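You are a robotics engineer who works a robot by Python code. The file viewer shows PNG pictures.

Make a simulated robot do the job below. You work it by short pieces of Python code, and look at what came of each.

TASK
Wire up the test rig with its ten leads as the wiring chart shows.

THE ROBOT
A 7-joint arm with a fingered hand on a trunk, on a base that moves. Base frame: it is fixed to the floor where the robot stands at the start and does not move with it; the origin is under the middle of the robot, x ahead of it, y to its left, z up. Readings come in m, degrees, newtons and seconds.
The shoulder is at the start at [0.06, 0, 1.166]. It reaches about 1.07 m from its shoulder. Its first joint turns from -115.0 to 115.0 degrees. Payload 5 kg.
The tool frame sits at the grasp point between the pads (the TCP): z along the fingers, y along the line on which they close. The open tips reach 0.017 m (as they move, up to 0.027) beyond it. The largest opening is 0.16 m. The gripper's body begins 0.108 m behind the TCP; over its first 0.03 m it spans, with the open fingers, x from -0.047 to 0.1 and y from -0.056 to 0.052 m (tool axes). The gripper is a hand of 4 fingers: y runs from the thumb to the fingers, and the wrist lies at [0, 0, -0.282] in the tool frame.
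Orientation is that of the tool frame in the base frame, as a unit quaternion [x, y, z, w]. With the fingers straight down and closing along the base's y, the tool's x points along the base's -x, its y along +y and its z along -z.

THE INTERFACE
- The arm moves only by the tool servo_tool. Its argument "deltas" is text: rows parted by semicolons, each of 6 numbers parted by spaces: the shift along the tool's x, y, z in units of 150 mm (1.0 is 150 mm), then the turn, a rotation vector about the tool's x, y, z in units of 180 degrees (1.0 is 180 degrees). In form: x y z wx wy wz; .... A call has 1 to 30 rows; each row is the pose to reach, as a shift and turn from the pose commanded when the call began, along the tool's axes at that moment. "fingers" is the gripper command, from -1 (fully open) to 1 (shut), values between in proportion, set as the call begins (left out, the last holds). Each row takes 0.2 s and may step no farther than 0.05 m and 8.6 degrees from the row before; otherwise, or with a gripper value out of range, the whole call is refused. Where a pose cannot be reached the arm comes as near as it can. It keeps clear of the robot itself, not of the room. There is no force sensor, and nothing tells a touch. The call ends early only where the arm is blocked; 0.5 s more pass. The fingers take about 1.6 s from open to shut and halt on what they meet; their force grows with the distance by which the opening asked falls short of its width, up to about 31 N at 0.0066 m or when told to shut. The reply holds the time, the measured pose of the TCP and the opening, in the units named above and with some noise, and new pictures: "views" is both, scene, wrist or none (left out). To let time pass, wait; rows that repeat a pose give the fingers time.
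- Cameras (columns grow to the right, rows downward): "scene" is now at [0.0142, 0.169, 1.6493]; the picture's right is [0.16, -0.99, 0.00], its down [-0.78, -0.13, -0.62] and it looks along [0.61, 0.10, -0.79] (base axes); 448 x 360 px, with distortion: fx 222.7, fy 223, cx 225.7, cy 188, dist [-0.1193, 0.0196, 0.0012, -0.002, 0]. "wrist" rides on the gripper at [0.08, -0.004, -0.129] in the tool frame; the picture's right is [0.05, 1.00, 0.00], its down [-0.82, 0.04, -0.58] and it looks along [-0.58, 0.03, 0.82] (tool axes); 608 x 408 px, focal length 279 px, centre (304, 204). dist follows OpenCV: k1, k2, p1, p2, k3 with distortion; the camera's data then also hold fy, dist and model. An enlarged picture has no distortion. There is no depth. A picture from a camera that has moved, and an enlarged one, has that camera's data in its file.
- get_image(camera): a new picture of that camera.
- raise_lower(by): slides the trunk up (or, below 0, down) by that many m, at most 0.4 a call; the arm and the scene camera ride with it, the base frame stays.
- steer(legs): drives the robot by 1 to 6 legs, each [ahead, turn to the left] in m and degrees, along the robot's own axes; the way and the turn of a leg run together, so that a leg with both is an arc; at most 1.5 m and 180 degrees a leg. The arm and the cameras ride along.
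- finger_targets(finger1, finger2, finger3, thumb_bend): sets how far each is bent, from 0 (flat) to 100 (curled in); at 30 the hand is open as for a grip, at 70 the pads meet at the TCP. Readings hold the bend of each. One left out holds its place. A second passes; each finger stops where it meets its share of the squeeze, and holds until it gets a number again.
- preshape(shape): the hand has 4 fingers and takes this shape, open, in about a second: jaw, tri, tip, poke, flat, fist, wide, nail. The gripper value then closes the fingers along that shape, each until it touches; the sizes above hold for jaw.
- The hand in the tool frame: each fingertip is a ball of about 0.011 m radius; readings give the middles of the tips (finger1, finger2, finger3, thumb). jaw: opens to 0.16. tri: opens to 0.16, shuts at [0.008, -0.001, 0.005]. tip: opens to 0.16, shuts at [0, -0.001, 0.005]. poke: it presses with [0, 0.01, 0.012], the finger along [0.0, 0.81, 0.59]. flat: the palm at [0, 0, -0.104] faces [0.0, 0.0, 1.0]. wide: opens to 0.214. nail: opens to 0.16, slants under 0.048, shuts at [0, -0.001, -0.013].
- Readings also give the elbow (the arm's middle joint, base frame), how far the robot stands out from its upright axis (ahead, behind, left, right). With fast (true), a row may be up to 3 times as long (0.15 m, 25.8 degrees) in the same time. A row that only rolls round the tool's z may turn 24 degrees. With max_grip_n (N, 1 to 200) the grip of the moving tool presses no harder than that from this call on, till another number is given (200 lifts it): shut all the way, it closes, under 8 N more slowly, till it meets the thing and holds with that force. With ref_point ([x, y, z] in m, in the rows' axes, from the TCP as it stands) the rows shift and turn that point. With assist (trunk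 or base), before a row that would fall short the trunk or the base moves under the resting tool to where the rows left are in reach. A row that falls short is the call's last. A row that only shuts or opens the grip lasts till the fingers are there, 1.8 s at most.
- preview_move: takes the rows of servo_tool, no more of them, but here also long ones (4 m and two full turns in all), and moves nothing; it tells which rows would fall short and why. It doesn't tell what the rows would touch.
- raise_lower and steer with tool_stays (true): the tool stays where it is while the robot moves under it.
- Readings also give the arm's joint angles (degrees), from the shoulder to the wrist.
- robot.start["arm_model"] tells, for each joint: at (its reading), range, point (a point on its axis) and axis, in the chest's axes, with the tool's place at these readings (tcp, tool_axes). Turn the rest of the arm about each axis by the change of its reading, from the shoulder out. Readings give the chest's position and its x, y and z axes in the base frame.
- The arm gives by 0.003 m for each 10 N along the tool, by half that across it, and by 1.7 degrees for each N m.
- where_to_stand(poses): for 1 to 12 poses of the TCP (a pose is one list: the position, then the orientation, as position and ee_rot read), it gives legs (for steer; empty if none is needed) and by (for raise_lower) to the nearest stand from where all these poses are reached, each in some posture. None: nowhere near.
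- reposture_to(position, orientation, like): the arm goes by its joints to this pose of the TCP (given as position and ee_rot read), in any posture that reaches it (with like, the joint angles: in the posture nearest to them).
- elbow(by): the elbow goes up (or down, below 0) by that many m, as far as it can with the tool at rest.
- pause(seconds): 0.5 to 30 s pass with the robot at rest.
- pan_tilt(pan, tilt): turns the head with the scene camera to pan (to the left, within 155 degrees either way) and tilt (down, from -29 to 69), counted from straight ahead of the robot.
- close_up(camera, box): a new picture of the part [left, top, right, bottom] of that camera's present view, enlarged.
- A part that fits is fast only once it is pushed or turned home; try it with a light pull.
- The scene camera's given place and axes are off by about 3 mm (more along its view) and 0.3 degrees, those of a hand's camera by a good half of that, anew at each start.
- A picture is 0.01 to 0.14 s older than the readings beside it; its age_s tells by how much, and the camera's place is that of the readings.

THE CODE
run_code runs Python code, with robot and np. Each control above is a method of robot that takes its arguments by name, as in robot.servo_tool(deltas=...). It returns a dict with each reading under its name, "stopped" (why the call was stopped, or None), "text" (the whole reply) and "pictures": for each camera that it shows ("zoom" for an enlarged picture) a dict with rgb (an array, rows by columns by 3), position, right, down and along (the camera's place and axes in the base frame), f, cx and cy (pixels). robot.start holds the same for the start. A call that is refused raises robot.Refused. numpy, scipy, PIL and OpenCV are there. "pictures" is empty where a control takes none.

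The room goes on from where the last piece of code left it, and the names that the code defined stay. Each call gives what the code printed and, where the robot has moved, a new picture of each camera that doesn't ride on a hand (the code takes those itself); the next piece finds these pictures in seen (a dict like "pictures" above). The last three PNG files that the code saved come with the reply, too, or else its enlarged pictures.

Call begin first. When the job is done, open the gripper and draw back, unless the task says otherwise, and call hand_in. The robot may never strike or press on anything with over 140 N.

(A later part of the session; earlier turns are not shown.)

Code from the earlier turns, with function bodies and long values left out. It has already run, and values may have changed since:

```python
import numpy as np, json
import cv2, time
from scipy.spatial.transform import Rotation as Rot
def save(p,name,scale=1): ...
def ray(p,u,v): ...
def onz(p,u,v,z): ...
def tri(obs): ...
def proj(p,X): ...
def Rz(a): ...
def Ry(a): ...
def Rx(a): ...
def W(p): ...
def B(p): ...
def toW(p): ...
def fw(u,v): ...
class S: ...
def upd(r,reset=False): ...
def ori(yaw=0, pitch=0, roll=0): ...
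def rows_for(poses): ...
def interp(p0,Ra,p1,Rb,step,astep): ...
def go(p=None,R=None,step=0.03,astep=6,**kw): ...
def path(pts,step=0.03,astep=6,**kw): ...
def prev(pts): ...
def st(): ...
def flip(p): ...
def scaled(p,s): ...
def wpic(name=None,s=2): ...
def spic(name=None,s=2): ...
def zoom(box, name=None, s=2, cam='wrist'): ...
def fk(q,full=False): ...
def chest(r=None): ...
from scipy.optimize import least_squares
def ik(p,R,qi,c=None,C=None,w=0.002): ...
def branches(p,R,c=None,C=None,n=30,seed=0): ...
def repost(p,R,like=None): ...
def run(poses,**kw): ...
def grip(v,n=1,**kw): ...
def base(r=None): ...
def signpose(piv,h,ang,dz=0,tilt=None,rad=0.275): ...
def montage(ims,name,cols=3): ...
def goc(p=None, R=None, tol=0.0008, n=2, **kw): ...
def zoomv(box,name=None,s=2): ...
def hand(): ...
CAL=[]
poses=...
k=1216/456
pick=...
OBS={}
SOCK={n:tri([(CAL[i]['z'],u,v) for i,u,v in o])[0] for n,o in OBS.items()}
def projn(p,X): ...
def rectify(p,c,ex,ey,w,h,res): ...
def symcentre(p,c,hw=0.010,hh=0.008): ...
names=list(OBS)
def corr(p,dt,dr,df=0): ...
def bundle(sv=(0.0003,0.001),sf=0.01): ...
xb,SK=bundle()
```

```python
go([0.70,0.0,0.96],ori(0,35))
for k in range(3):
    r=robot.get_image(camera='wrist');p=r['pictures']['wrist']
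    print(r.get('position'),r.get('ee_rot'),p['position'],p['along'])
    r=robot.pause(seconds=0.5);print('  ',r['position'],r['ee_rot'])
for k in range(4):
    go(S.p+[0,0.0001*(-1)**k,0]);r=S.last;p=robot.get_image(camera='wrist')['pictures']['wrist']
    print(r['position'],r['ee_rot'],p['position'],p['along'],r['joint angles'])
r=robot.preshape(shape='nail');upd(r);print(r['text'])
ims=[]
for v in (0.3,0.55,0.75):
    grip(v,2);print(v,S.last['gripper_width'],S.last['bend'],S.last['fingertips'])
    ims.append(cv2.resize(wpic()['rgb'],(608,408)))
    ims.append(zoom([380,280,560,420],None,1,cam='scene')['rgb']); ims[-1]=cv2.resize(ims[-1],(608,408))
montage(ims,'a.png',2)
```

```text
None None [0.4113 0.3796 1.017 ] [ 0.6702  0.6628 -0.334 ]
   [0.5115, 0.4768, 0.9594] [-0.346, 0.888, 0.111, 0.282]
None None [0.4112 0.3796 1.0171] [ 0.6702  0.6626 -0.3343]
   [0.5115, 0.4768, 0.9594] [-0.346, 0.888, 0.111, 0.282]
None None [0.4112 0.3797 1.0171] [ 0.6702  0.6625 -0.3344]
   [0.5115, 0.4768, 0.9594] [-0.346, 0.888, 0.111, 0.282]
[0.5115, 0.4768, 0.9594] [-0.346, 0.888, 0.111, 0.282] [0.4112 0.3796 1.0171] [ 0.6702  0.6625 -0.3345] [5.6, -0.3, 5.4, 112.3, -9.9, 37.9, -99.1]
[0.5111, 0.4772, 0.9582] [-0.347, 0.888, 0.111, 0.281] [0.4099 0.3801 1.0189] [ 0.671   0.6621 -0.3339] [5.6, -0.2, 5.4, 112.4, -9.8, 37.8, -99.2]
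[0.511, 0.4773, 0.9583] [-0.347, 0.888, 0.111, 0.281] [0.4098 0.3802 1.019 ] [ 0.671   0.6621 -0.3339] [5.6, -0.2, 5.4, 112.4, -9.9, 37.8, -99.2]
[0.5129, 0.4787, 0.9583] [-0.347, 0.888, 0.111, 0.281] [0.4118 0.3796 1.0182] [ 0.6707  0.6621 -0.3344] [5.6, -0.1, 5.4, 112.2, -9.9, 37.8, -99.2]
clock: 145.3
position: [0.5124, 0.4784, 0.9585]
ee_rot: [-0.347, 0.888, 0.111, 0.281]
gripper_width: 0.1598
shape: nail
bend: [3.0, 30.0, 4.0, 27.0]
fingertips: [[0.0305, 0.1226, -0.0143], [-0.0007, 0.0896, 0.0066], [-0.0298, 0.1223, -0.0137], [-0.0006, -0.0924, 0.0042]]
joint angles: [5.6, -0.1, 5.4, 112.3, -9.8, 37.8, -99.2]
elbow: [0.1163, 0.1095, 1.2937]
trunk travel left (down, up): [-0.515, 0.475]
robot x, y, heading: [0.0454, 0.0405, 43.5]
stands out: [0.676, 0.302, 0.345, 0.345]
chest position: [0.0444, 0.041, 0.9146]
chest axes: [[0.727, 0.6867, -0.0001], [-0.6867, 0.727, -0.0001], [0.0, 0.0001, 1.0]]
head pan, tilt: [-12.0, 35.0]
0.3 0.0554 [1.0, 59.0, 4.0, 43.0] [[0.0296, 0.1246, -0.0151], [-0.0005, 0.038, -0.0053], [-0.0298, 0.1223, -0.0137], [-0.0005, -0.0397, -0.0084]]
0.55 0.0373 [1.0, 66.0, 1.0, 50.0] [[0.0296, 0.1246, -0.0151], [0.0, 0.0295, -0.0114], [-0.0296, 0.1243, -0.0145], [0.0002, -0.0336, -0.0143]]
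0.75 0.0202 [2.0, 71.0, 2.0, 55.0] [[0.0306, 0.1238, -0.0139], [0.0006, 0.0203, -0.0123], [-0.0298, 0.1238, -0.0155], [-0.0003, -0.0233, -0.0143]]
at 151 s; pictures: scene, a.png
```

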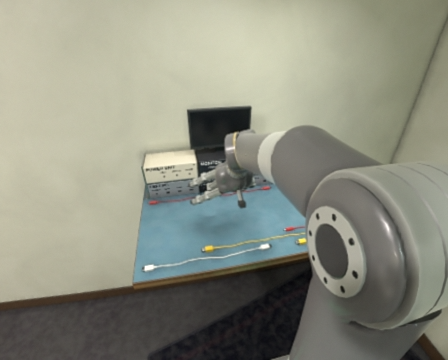

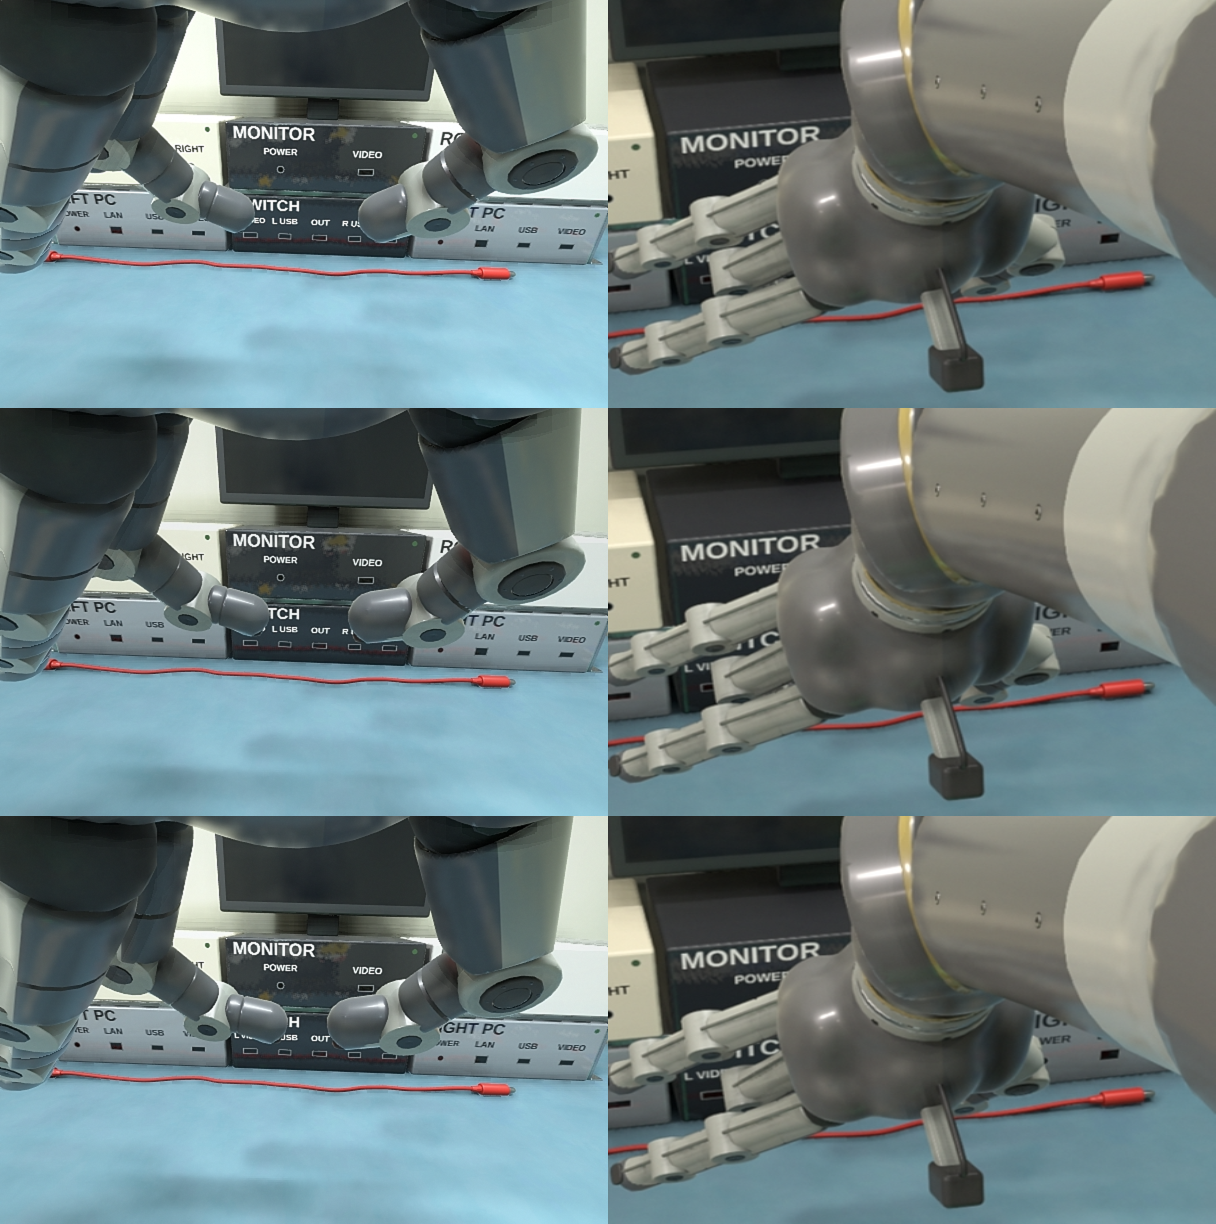

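```python
go([0.58,0.15,1.05],ori(0,20));st()
robot.pan_tilt(pan=-5,tilt=25)
def szoom(X,half=0.09,name=None,s=1):
    sc=spic(); uv=proj(sc,X); d=np.linalg.norm(np.array(X)-sc['position']); h=half/d*sc['f']
    return zoom([uv[0]-h*1.244,uv[1]-h,uv[0]+h*1.244,uv[1]+h],name,s,cam='scene')
ims=[]
def snap():
    print(S.last['gripper_width'],S.last['shape'],S.last['bend'],S.last['fingertips'])
    ims.append(cv2.resize(wpic()['rgb'],(608,408)))
    ims.append(cv2.resize(szoom(S.mp-0.04*S.mR[:,2],0.1)['rgb'],(608,408)))
upd(robot.preshape(shape='tip'));grip(0.7,2);snap()
upd(robot.finger_targets(finger1=100,finger3=100));upd(robot.pause(seconds=1));snap()
upd(robot.finger_targets(finger2=60,thumb_bend=60));snap()
montage(ims,'a.png',2)
```

```text
t 152.7 p [0.5805 0.15   1.0498] err mm [ 0.5  0.  -0.2] rot err [ 0.02 -0.17 -0.24] w 0.02 q [-3.3, -6.4, 17.1, 100.1, -28.3, 79.6, -90.1] trunk [-0.515, 0.475]
0.0239 tip [3.0, 65.0, 7.0, 64.0] [[0.0295, 0.1242, -0.0149], [0.0, 0.0214, 0.006], [-0.0301, 0.117, -0.0072], [0.0001, -0.0242, 0.0044]]
0.0312 fingers [70.0, 64.0, 69.0, 64.0] [[0.0301, 0.0103, 0.0068], [-0.0004, 0.0214, 0.0055], [-0.0302, 0.0088, 0.0091], [-0.0002, -0.0248, 0.005]]
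0.0258 fingers [87.0, 60.0, 84.0, 60.0] [[0.0302, -0.0234, -0.0218], [-0.0002, 0.0297, 0.0074], [-0.0307, -0.0211, -0.0143], [0.0004, -0.0315, 0.0037]]
at 161 s; pictures: scene, a.png
```

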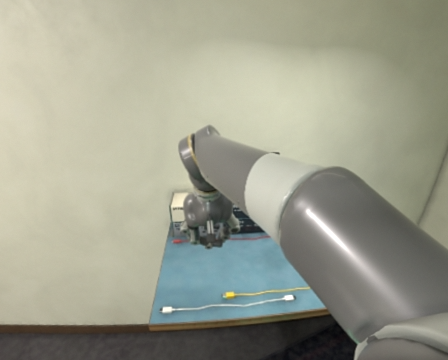

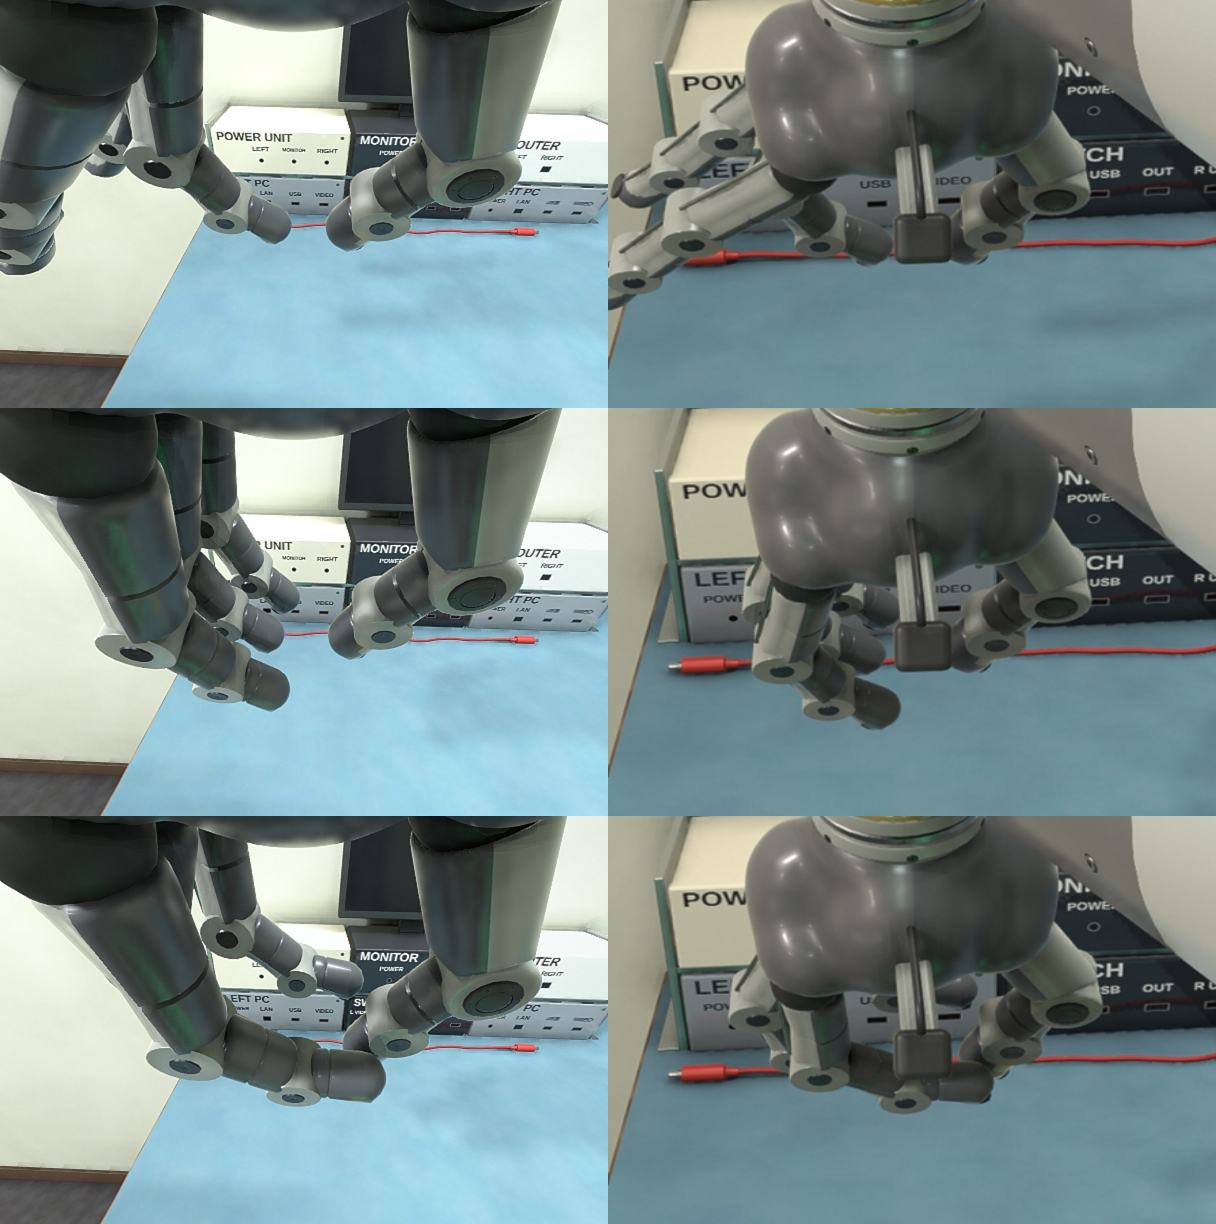

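```python
ims=[]
r=upd(robot.finger_targets(finger1=100,finger3=100));upd(robot.finger_targets(finger1=100,finger3=100));snap();print(r['text'])
upd(robot.finger_targets(finger1=0));upd(robot.finger_targets(finger1=0));upd(robot.finger_targets(finger1=0,finger2=66,thumb_bend=66));snap()
upd(robot.preshape(shape='poke'));upd(robot.pause(seconds=1));snap()
montage(ims,'a.png',2)
ims=[]
upd(robot.preshape(shape='tri'));grip(0.75,2);snap()
upd(robot.preshape(shape='flat'));upd(robot.pause(seconds=1));snap()
upd(robot.preshape(shape='fist'));upd(robot.pause(seconds=1));snap()
montage(ims,'b.png',2)
```

```text
0.0425 fingers [100.0, 60.0, 100.0, 62.0] [[0.0298, -0.0248, -0.0534], [-0.0002, 0.0297, 0.0074], [-0.0296, -0.0242, -0.0519], [-0.0003, -0.0226, -0.0042]]
clock: 162.7
position: [0.3224, 0.5057, 1.0498]
ee_rot: [-0.359, 0.917, 0.064, 0.162]
gripper_width: 0.0419
shape: fingers
bend: [97.0, 60.0, 93.0, 60.0]
fingertips: [[0.0304, -0.0268, -0.045], [-0.0002, 0.0297, 0.0074], [-0.0305, -0.0263, -0.0372], [0.0, -0.031, 0.0028]]
joint angles: [-3.3, -6.3, 17.0, 100.0, -28.2, 79.6, -90.2]
elbow: [0.0792, 0.0837, 1.2945]
trunk travel left (down, up): [-0.515, 0.475]
robot x, y, heading: [0.0454, 0.0405, 43.5]
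stands out: [0.557, 0.302, 0.345, 0.345]
chest position: [0.0444, 0.041, 0.9146]
chest axes: [[0.727, 0.6867, 0.0], [-0.6867, 0.727, -0.0001], [0.0, 0.0001, 1.0]]
head pan, tilt: [-5.1, 25.0]
0.1043 fingers [28.0, 66.0, 100.0, 66.0] [[0.0303, 0.0944, -0.0006], [0.0009, 0.0187, 0.0069], [-0.0296, -0.0242, -0.0519], [0.0004, -0.0215, 0.0041]]
0.0 poke [80.0, 80.0, 81.0, 35.0] [[0.0296, 0.0144, -0.0391], [-0.0004, 0.0143, -0.0387], [-0.0296, 0.0135, -0.0393], [0.0001, -0.0003, 0.0044]]
0.0214 tri [65.0, 66.0, 2.0, 65.0] [[0.0306, 0.0196, 0.0058], [0.0001, 0.0202, 0.0065], [-0.0306, 0.1238, -0.0142], [-0.0005, -0.021, 0.0028]]
0.0 flat [64.0, 51.0, 64.0, 22.0] [[0.0298, 0.0113, 0.0172], [0.0, 0.0403, 0.0202], [-0.0303, 0.0125, 0.0171], [-0.0001, 0.0249, 0.002]]
0.0 fist [100.0, 72.0, 100.0, 38.0] [[0.0297, -0.049, -0.1159], [-0.0003, -0.0003, 0.0099], [-0.0303, -0.0497, -0.1187], [0.0, -0.0122, 0.0004]]
at 178 s; pictures: scene, a.png, b.png
```

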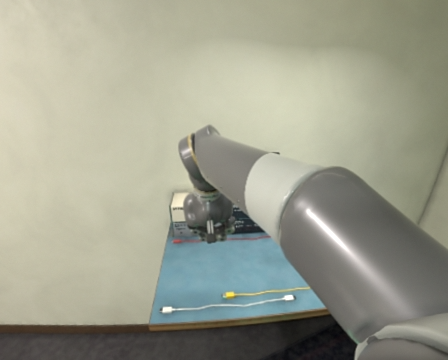

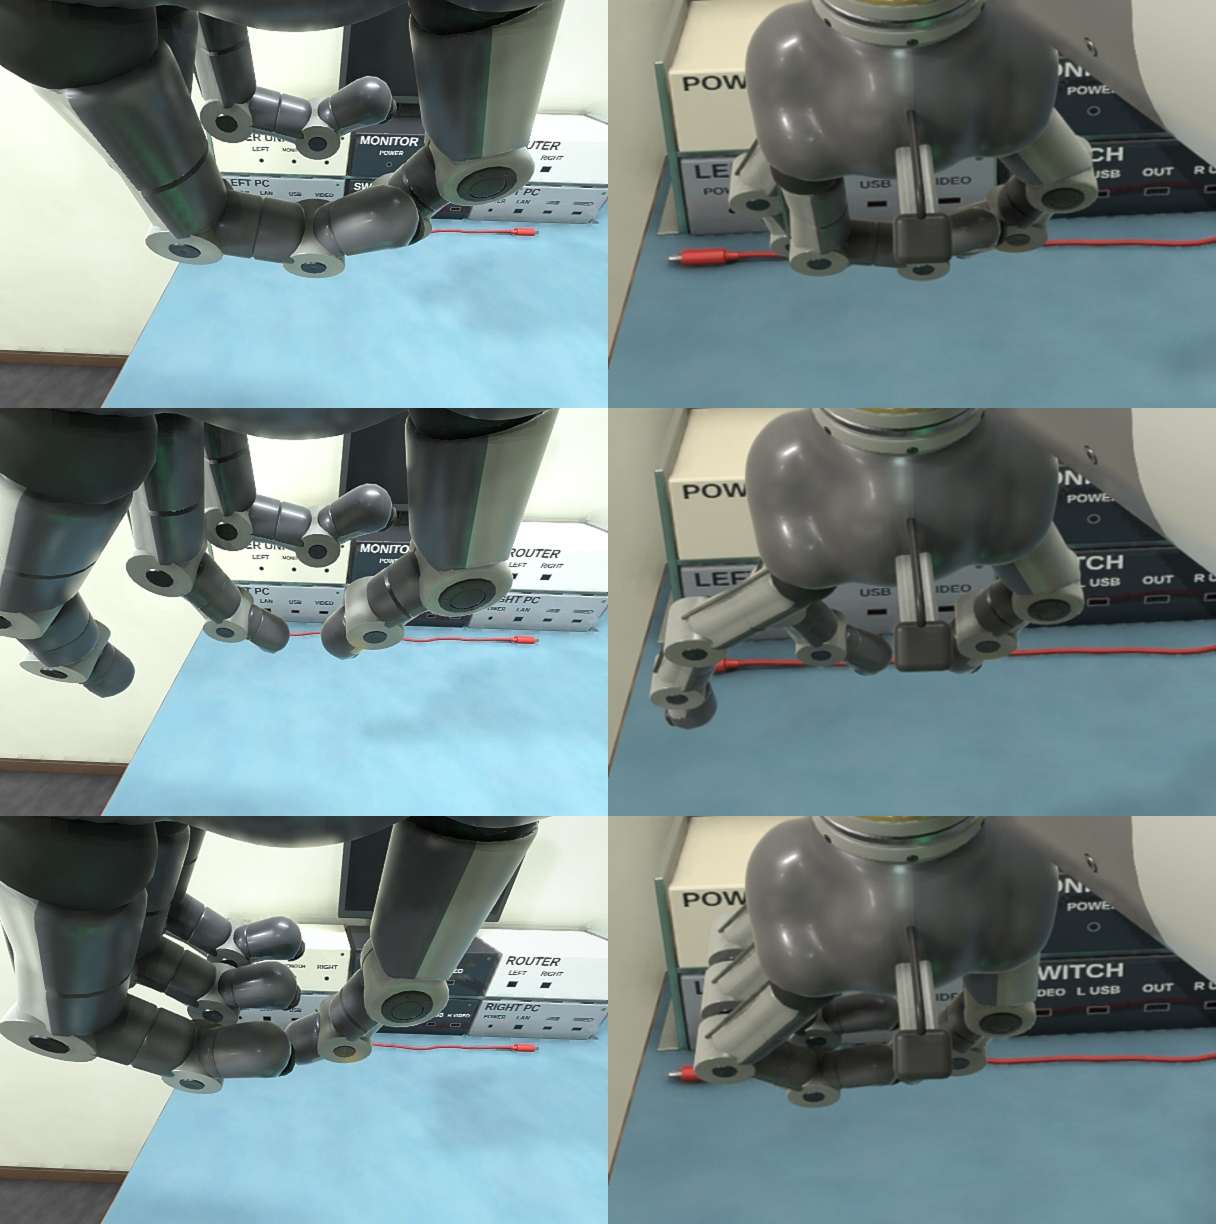

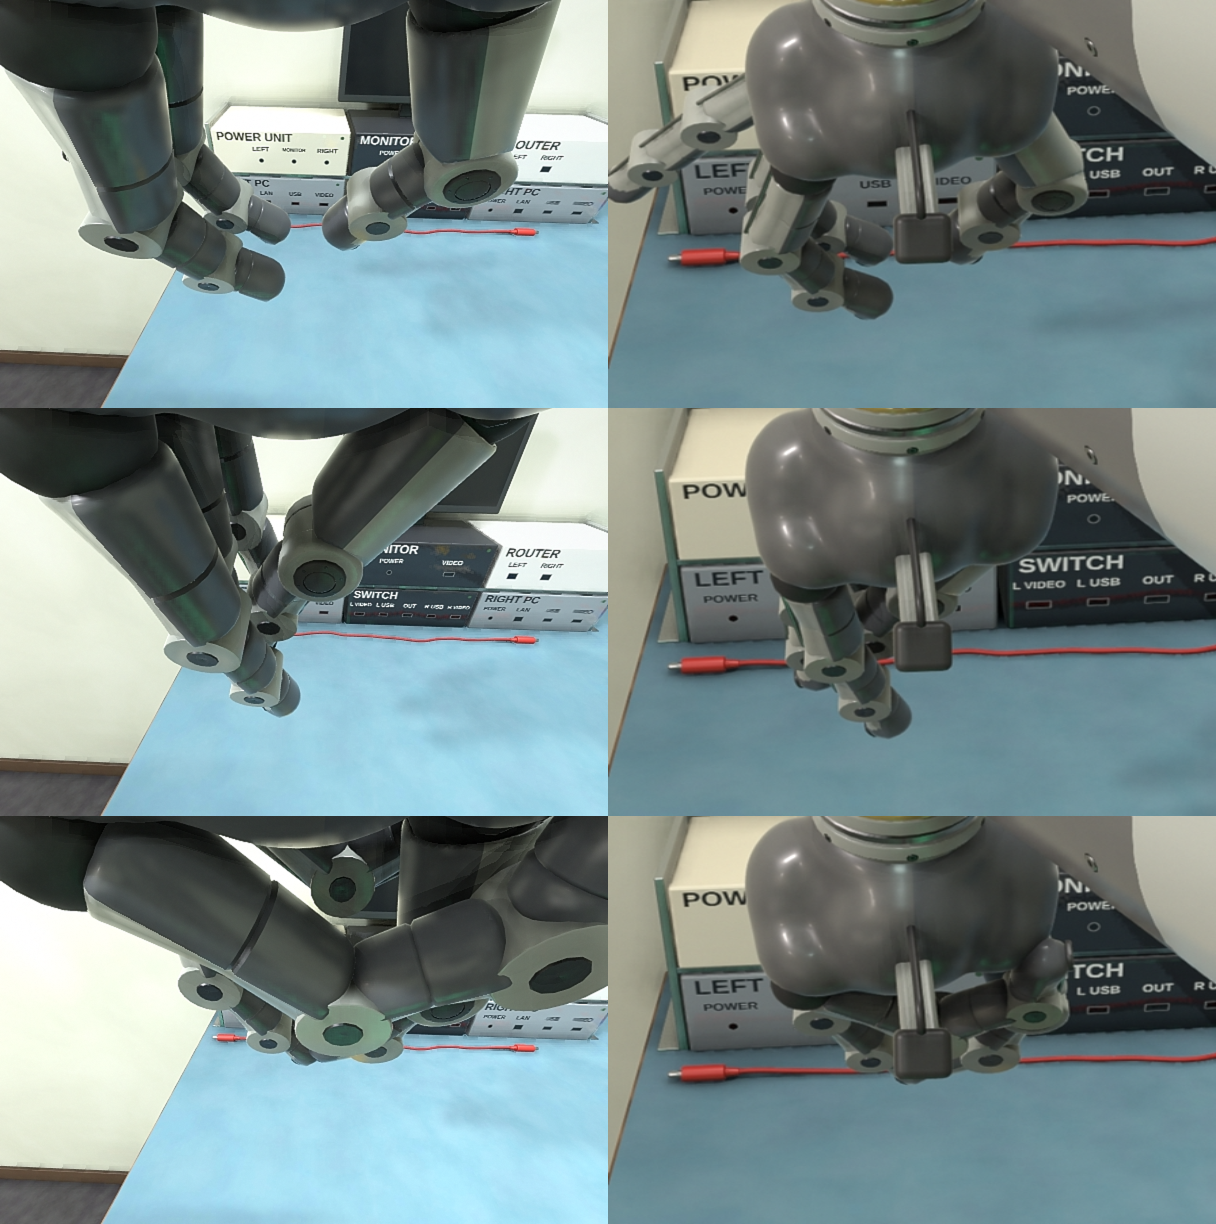

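```python
upd(robot.preshape(shape='wide'));grip(-1,3);print(S.last['bend'],S.last['fingertips'])
CT=xb[:3].copy();CR=xb[3:6].copy();CF=xb[6]
_wpic0,_zoom0=wpic,zoom
def wpic(name=None,s=2):
    return corr(_wpic0(name,s),CT,CR,CF)
def zoom(box,name=None,s=2,cam='wrist'):
    q=_zoom0(box,name,s,cam)
    return corr(q,CT,CR,CF) if cam=='wrist' else q
def zoomat(X,half,name=None,s=2,ref=None):
    ref=ref or wpic(); uv=projn(ref,X); d=(np.array(X)-ref['position'])@ref['along']; h=half/d*ref['f']
    h=max(h,68); w=h*608/408
    u=np.clip(uv[0],w,1216-w);v=np.clip(uv[1],h,816-h)
    return zoom([u-w,v-h,u+w,v+h],name,s)
# camera straight above the plugs
path([([0.62,-0.1,1.05],ori(0,0)),([0.66,-0.26,0.99],ori(0,-30))]);st()
wT=wpic('a.png')
```

```text
[8.0, 8.0, 8.0, 0.0] [[0.0301, 0.1183, -0.0104], [0.0009, 0.1181, -0.0115], [-0.03, 0.1189, -0.0107], [-0.0003, -0.1202, -0.0159]]
STOPPED: None ['out of reach, approached as far as the arm can: row 14 (row 14: joint 7 at its end (1 is at the shoulder); short by 0.026 m and 5.0 degrees)']
t 183.6 p [ 0.645  -0.212   1.0098] err mm [0. 0. 0.] rot err [0. 0. 0.] w 0.2131 q [27.9, 39.2, 20.3, 45.6, -86.4, 157.9, -173.0] trunk [-0.515, 0.475]
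at 184 s; pictures: scene, a.png
```

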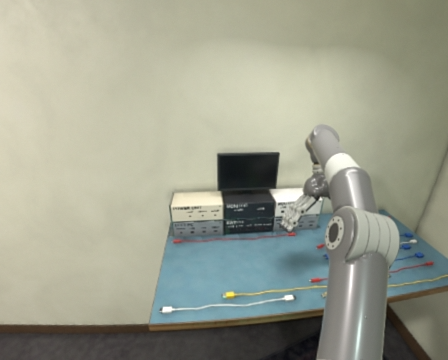

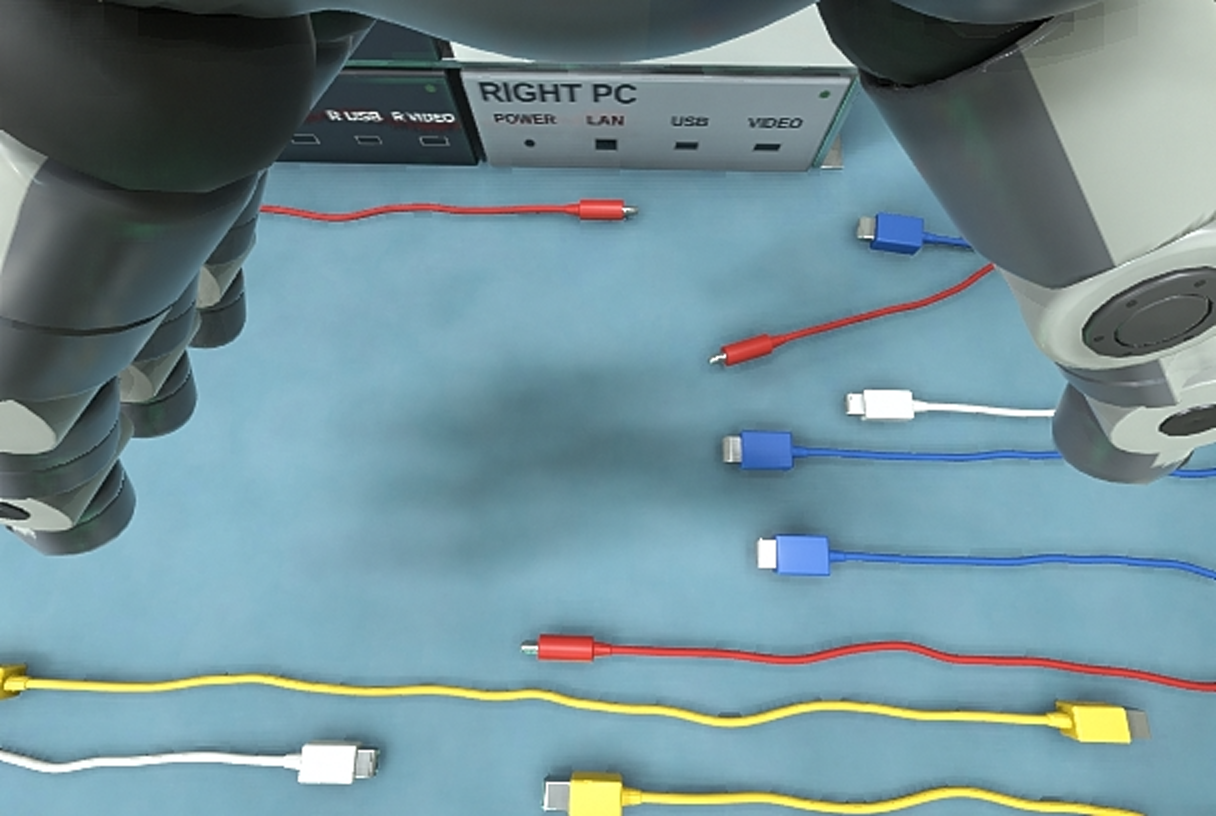

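```python
PL0=dict(red=onz(wT,565,648,0.855),blue=onz(wT,800,555,0.855),yel=onz(wT,595,793,0.855),white=onz(wT,328,763,0.855))
print(PL0)
ZT={n:zoomat(X,0.02,ref=wT,s=1) for n,X in PL0.items()}
montage([z['rgb'] for z in ZT.values()],'a.png',2)
def safe(pts):
    ps=[(np.array(q[0],float),q[1]) if isinstance(q,tuple) else (np.array(q,float),S.R) for q in pts]
    t=prev(ps)
    if 'every row is in reach' not in t: print('PREVIEW',t.split('\n')[0]); return False
    return True
pts=[([0.62,-0.2,1.02],ori(0,10)),([0.52,-0.19,0.92],ori(0,35))]
if safe(pts): path(pts)
st()
wS=wpic('c.png')
ZS={n:zoomat(X,0.02,ref=wS,s=1) for n,X in PL0.items()}
montage([z['rgb'] for z in ZS.values()],'b.png',2)
```

```text
{'red': array([ 0.56953604, -0.19050342,  0.855     ]), 'blue': array([ 0.61976893, -0.30919326,  0.855     ]), 'yel': array([ 0.50731738, -0.20864981,  0.855     ]), 'white': array([ 0.51333901, -0.08048596,  0.855     ])}
t 186.2 p [ 0.5202 -0.1857  0.9177] err mm [ 0.2  4.3 -2.3] rot err [-0.11  0.04 -0.12] w 0.2131 q [59.8, -16.4, 18.3, 133.1, 29.5, 49.1, -170.6] trunk [-0.515, 0.475]
at 186 s; pictures: scene, a.png, c.png, b.png
```

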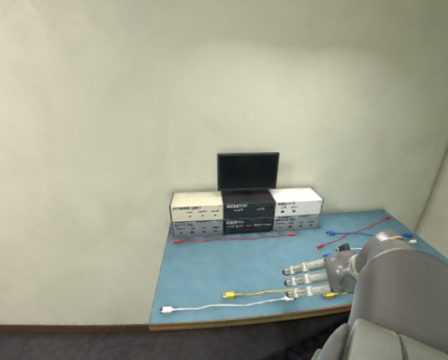

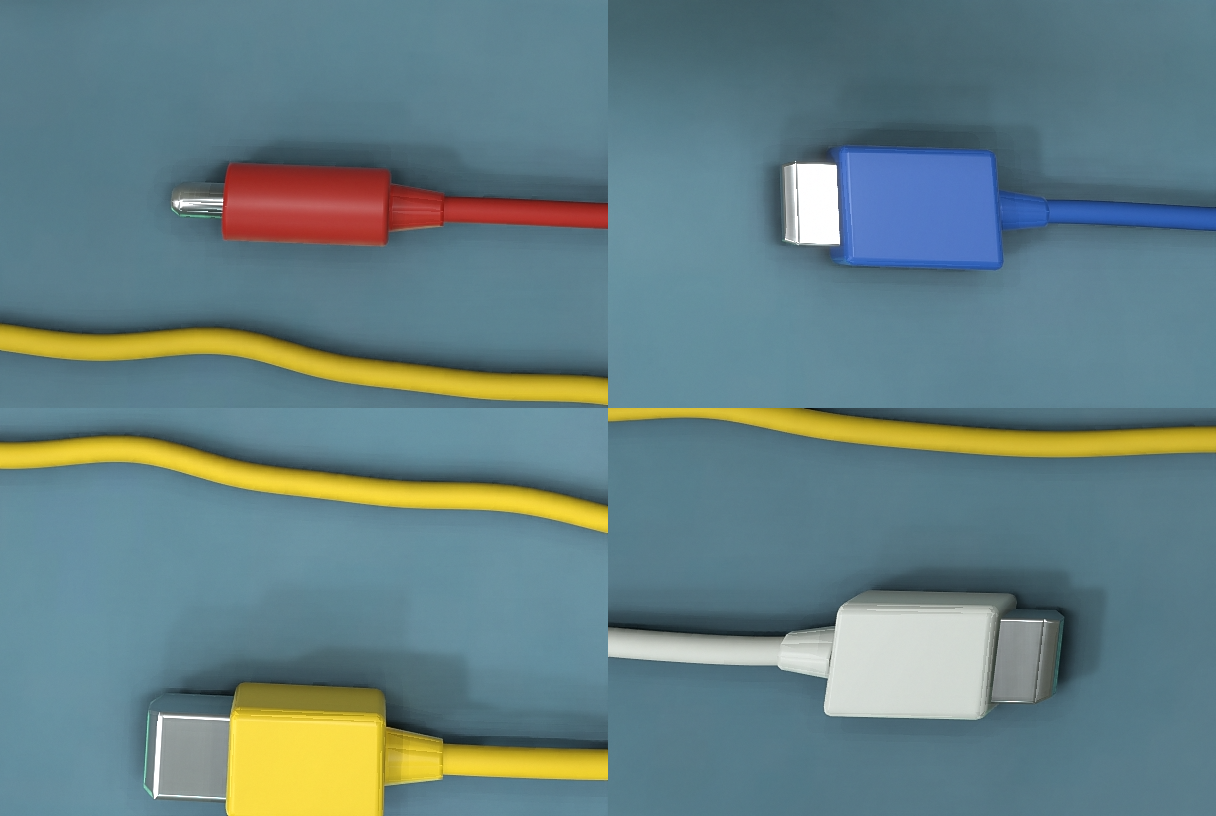

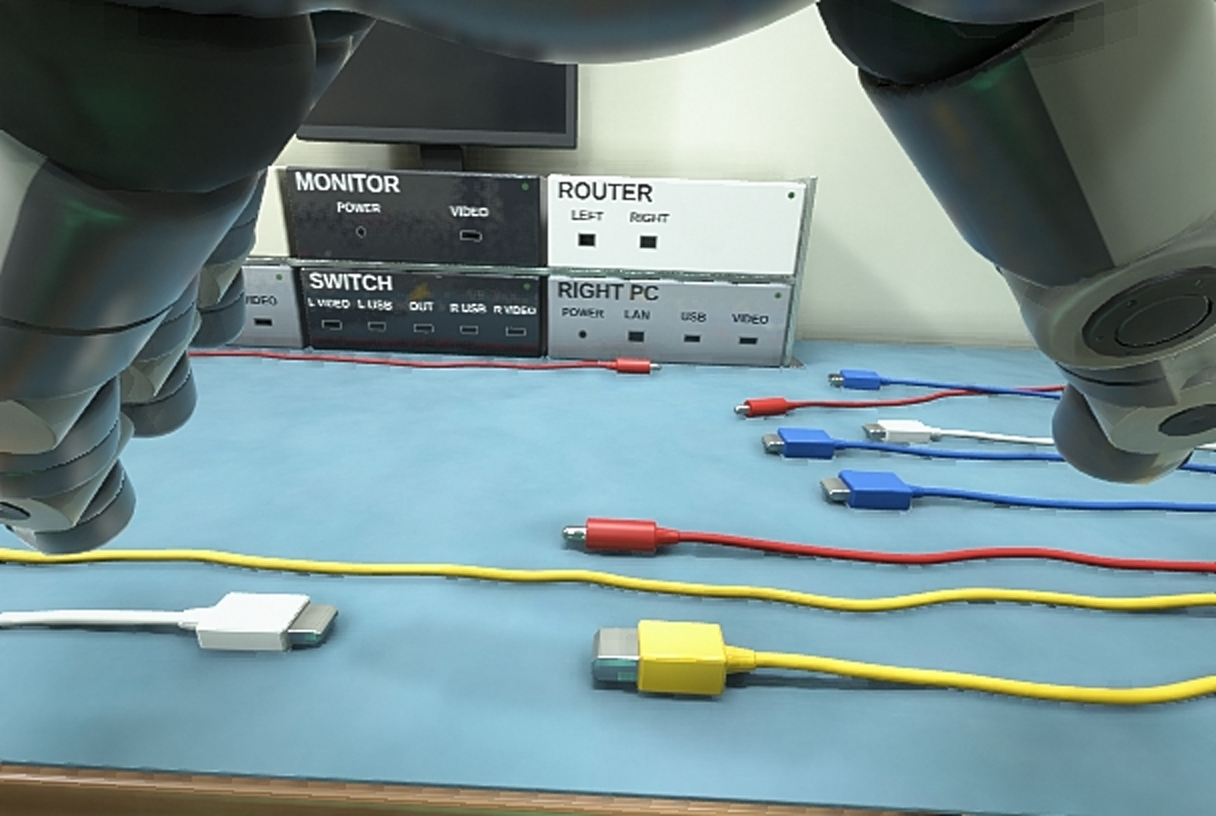

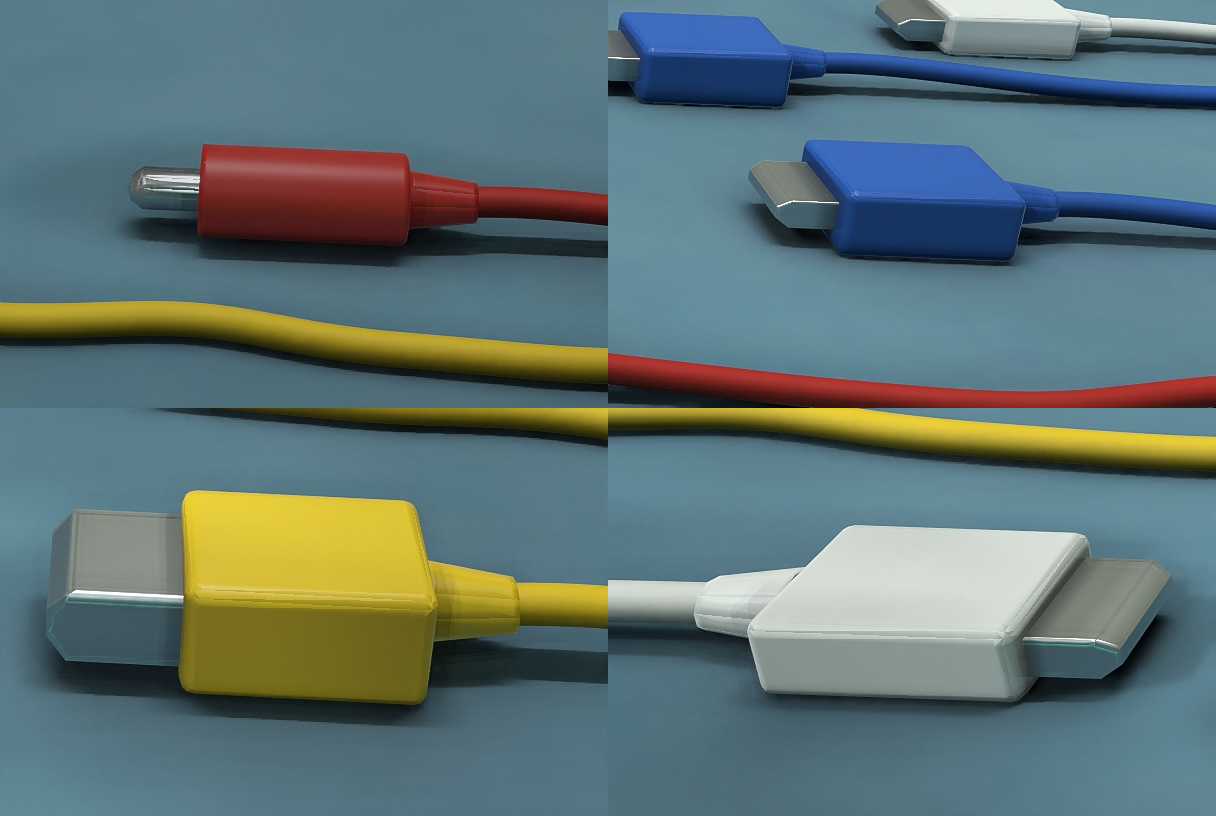

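```python
def T2(n,a,b,off):
    x,e=tri([(ZT[n],a[0]-off[0],a[1]-off[1]),(ZS[n],b[0]-off[0],b[1]-off[1])]);return x,e
def ona(p,u,v,a):
    o,d=ray(p,u,v);return o+d*(a-o[0])/d[0]
D={'blue':((608,0),dict(ff=((842,147),(805,139)),rf=((996,150),(976,145)),rn=((1004,269),(1025,200)),fn=((846,266),(840,194)),mf=((796,163),(762,160)),mn=((799,245),(794,202)),tf=((781,166),(749,174)),tn=((783,241),(777,211)),boot=((1048,211),(1058,206))),dict(bf=(838,258),br=(1015,264))),
'white':((608,408),dict(ff=((1000,607),(1086,532)),rf=((838,604),(846,525)),rn=((823,717),(748,631)),fn=((985,720),(1005,639)),mf=((1046,620),(1152,560)),mn=((1036,703),(1100,642)),tf=((1063,617),(1171,573)),tn=((1054,696),(1127,654)),boot=((781,651),(697,605))),dict(bf=(1016,704),br=(764,695))),
'yel':((0,408),dict(ff=((231,707),(184,490)),rf=((385,711),(415,500)),mf=((158,712),(75,509)),mn=((155,798),(72,591)),boot=((442,759),(518,605))),dict(fn=(186,591),rn=(436,601),bf=(180,694),br=(428,706))),
'red':((0,0),dict(tip=((170,198),(129,187)),fr=((224,201),(200,190)),rr=((389,208),(410,199)),boot=((444,209),(478,202))),{})}
for n,(off,d,e) in D.items():
    P={}
    for k_,(a,b) in d.items():
        x,er=T2(n,a,b,off);P[k_]=x;print(n,k_,(x*1000).round(1),er)
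    if n in('blue','white'):
        for k_,b in e.items(): print('  ',k_,(ona(ZS[n],b[0]-off[0],b[1]-off[1],P['fn'][0])*1000).round(1))
    if n=='yel':
        fn=onz(ZS[n],186,591-408,P['ff'][2]);print(fn*1000,onz(ZS[n],436,601-408,P['ff'][2])*1000)
        for k_ in('bf','br'): print('  ',k_,(ona(ZS[n],e[k_][0],e[k_][1]-408,fn[0])*1000).round(1))
        print(ona(ZS[n],66,659-408,P['mn'][0])*1000,ona(ZS[n],47,620-408,P['mn'][0]+0.001)*1000)
    if n=='red':
        for v in(163,241):print(onz(ZT[n],235,v,P['fr'][2])*1000)
        for v in(183,217):print(onz(ZT[n],205,v,P['fr'][2])*1000)
        for v in(198,222):print(onz(ZT[n],460,v,P['fr'][2])*1000)
```

```text
blue ff [ 629.8 -294.9  860.7] [0.0004, 0.0004]
blue rf [ 630.3 -321.6  860.9] [0.0001, 0.0001]
blue rn [ 610.9 -321.   861.2] [0.0006, 0.0006]
blue fn [ 610.4 -294.   861.1] [0.0012, 0.0012]
blue mf [ 626.9 -287.5  858. ] [0.0005, 0.0005]
blue mn [ 613.2 -287.8  857.8] [0.0004, 0.0004]
blue tf [ 626.3 -285.6  855.7] [0.0004, 0.0004]
blue tn [ 613.7 -285.7  855.9] [0.0003, 0.0003]
blue boot [ 620.8 -331.6  855.5] [0.0002, 0.0002]
   bf [ 610.4 -294.4  850.1]
   br [ 610.4 -320.9  850.6]
white ff [522.6 -93.7 858.6] [0.0006, 0.0006]
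white rf [521.9 -68.1 858.5] [0.0, 0.0]
white rn [506.3 -69.1 858.7] [0.0003, 0.0003]
white fn [507.  -94.3 858.7] [0.0003, 0.0003]
white mf [ 520.8 -101.1  857.1] [0.0003, 0.0003]
white mn [ 509.2 -101.6  857. ] [0.0, 0.0]
white tf [ 520.8 -103.1  855.6] [0.0004, 0.0004]
white tn [ 509.7 -103.7  855.2] [0.0001, 0.0001]
white boot [513.5 -58.1 854.7] [0.0002, 0.0002]
   bf [507.  -93.8 851. ]
   br [507.  -68.7 850.3]
yel ff [ 515.2 -196.4  862.5] [0.0003, 0.0003]
yel rf [ 515.8 -220.   862.3] [0.0004, 0.0004]
yel mf [ 513.4 -185.3  860.9] [0.0002, 0.0002]
yel mn [ 502.  -185.6  861.2] [0.0002, 0.0002]
yel boot [ 508.  -229.4  857. ] [0.0002, 0.0002]
[ 501.54445483 -196.098358    862.45500568] [ 502.09262202 -219.57598166  862.45500568]
   bf [ 501.5 -196.2  849.9]
   br [ 501.5 -220.   850.2]
[ 502.02990184 -185.05183344  852.91161589] [ 503.02990184 -183.0572994   856.56867268]
red tip [ 570.1 -167.4  856.1] [0.0002, 0.0002]
red fr [ 570.  -176.6  856.2] [0.0001, 0.0001]
red rr [ 570.3 -204.   856.3] [0.0001, 0.0001]
red boot [ 570.6 -212.9  856.2] [0.0003, 0.0003]
[ 576.00280872 -178.04266109  856.187554  ]
[ 564.02246646 -178.95830471  856.187554  ]
[ 572.66952025 -173.27950069  856.187554  ]
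[ 567.44415708 -173.70396172  856.187554  ]
[ 572.35274339 -215.78730099  856.187554  ]
[ 568.67643657 -215.93642612  856.187554  ]
at 186 s; pictures: none, as the robot has not moved
```

```python
go([0.58,-0.05,1.02],ori(0,25))
upd(robot.preshape(shape='tip'));grip(0.75,2)
def ft(n=1,**kw):
    for i in range(n): r=upd(robot.finger_targets(**kw))
    return r
ft(3,finger3=100);print(S.last['bend'],S.last['fingertips'])
# camera in the tool frame (mean of readings, with the fitted mounting error)
Ms=[];Ps=[]
for c in CAL:
    z=corr(c['w'],CT,CR,CF);M=np.stack([z['right'],z['down'],z['along']],1)
    Ps.append(c['R'].T@(z['position']-c['p']));Ms.append(c['R'].T@M)
CAMP=np.mean(Ps,0);CAMR=Rot.from_matrix(Ms).mean().as_matrix();print(CAMP,CAMR)
def intool(p):
    q=dict(p);q['position']=CAMP;q['right'],q['down'],q['along']=CAMR.T;return q
w=wpic('a.png');wt=intool(w)
im=w['rgb'].copy()
for t in S.last['fingertips']:
    uv=projn(wt,t);d=np.linalg.norm(t-CAMP)
    cv2.circle(im,tuple(int(x) for x in uv),int(0.011/d*wt['f']),(255,255,0),1)
save(im,'a.png')
zz=zoom([400,340,850,560],'b.png')
rows=[]
for b in (45,50,55,60,65):
    ft(1,finger2=b,thumb_bend=b);rows.append((b,S.last['fingertips'][1],S.last['fingertips'][3]))
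ft(2,finger2=35)
for b in (70,75,80,85,90):
    ft(1,thumb_bend=b);rows.append((b,S.last['bend'],S.last['fingertips'][3]))
for r_ in rows:print(r_)
wpic('c.png')
```

```text
[1.0, 65.0, 84.0, 65.0] [[0.0298, 0.1256, -0.0153], [-0.0007, 0.0196, 0.0071], [-0.0298, -0.0206, -0.0154], [0.0, -0.0229, 0.0041]]
[ 0.08040072 -0.00169712 -0.12618406] [[-0.05231794  0.81381637 -0.57876226]
 [-0.9986276  -0.04402721  0.02836411]
 [-0.00239811  0.57945192  0.8150029 ]]
(45, [-0.0001, 0.0604, 0.006], [-0.0007, -0.0634, 0.0038])
(50, [0.0002, 0.0511, 0.0061], [0.0003, -0.0529, 0.0036])
(55, [-0.0001, 0.0419, 0.006], [-0.0007, -0.043, 0.0048])
(60, [-0.0006, 0.0312, 0.006], [-0.0008, -0.0326, 0.0038])
(65, [0.0001, 0.0207, 0.0061], [0.0003, -0.0231, 0.0043])
(70, [1.0, 35.0, 100.0, 70.0], [0.0, -0.0121, 0.0038])
(75, [1.0, 35.0, 100.0, 75.0], [-0.0001, -0.0031, -0.0004])
(80, [1.0, 35.0, 100.0, 80.0], [-0.0007, 0.0064, -0.0082])
(85, [1.0, 35.0, 100.0, 84.0], [0.0001, 0.0135, -0.0152])
(90, [1.0, 35.0, 100.0, 90.0], [0.0, 0.0211, -0.0212])
at 208 s; pictures: scene, a.png, b.png, c.png
```

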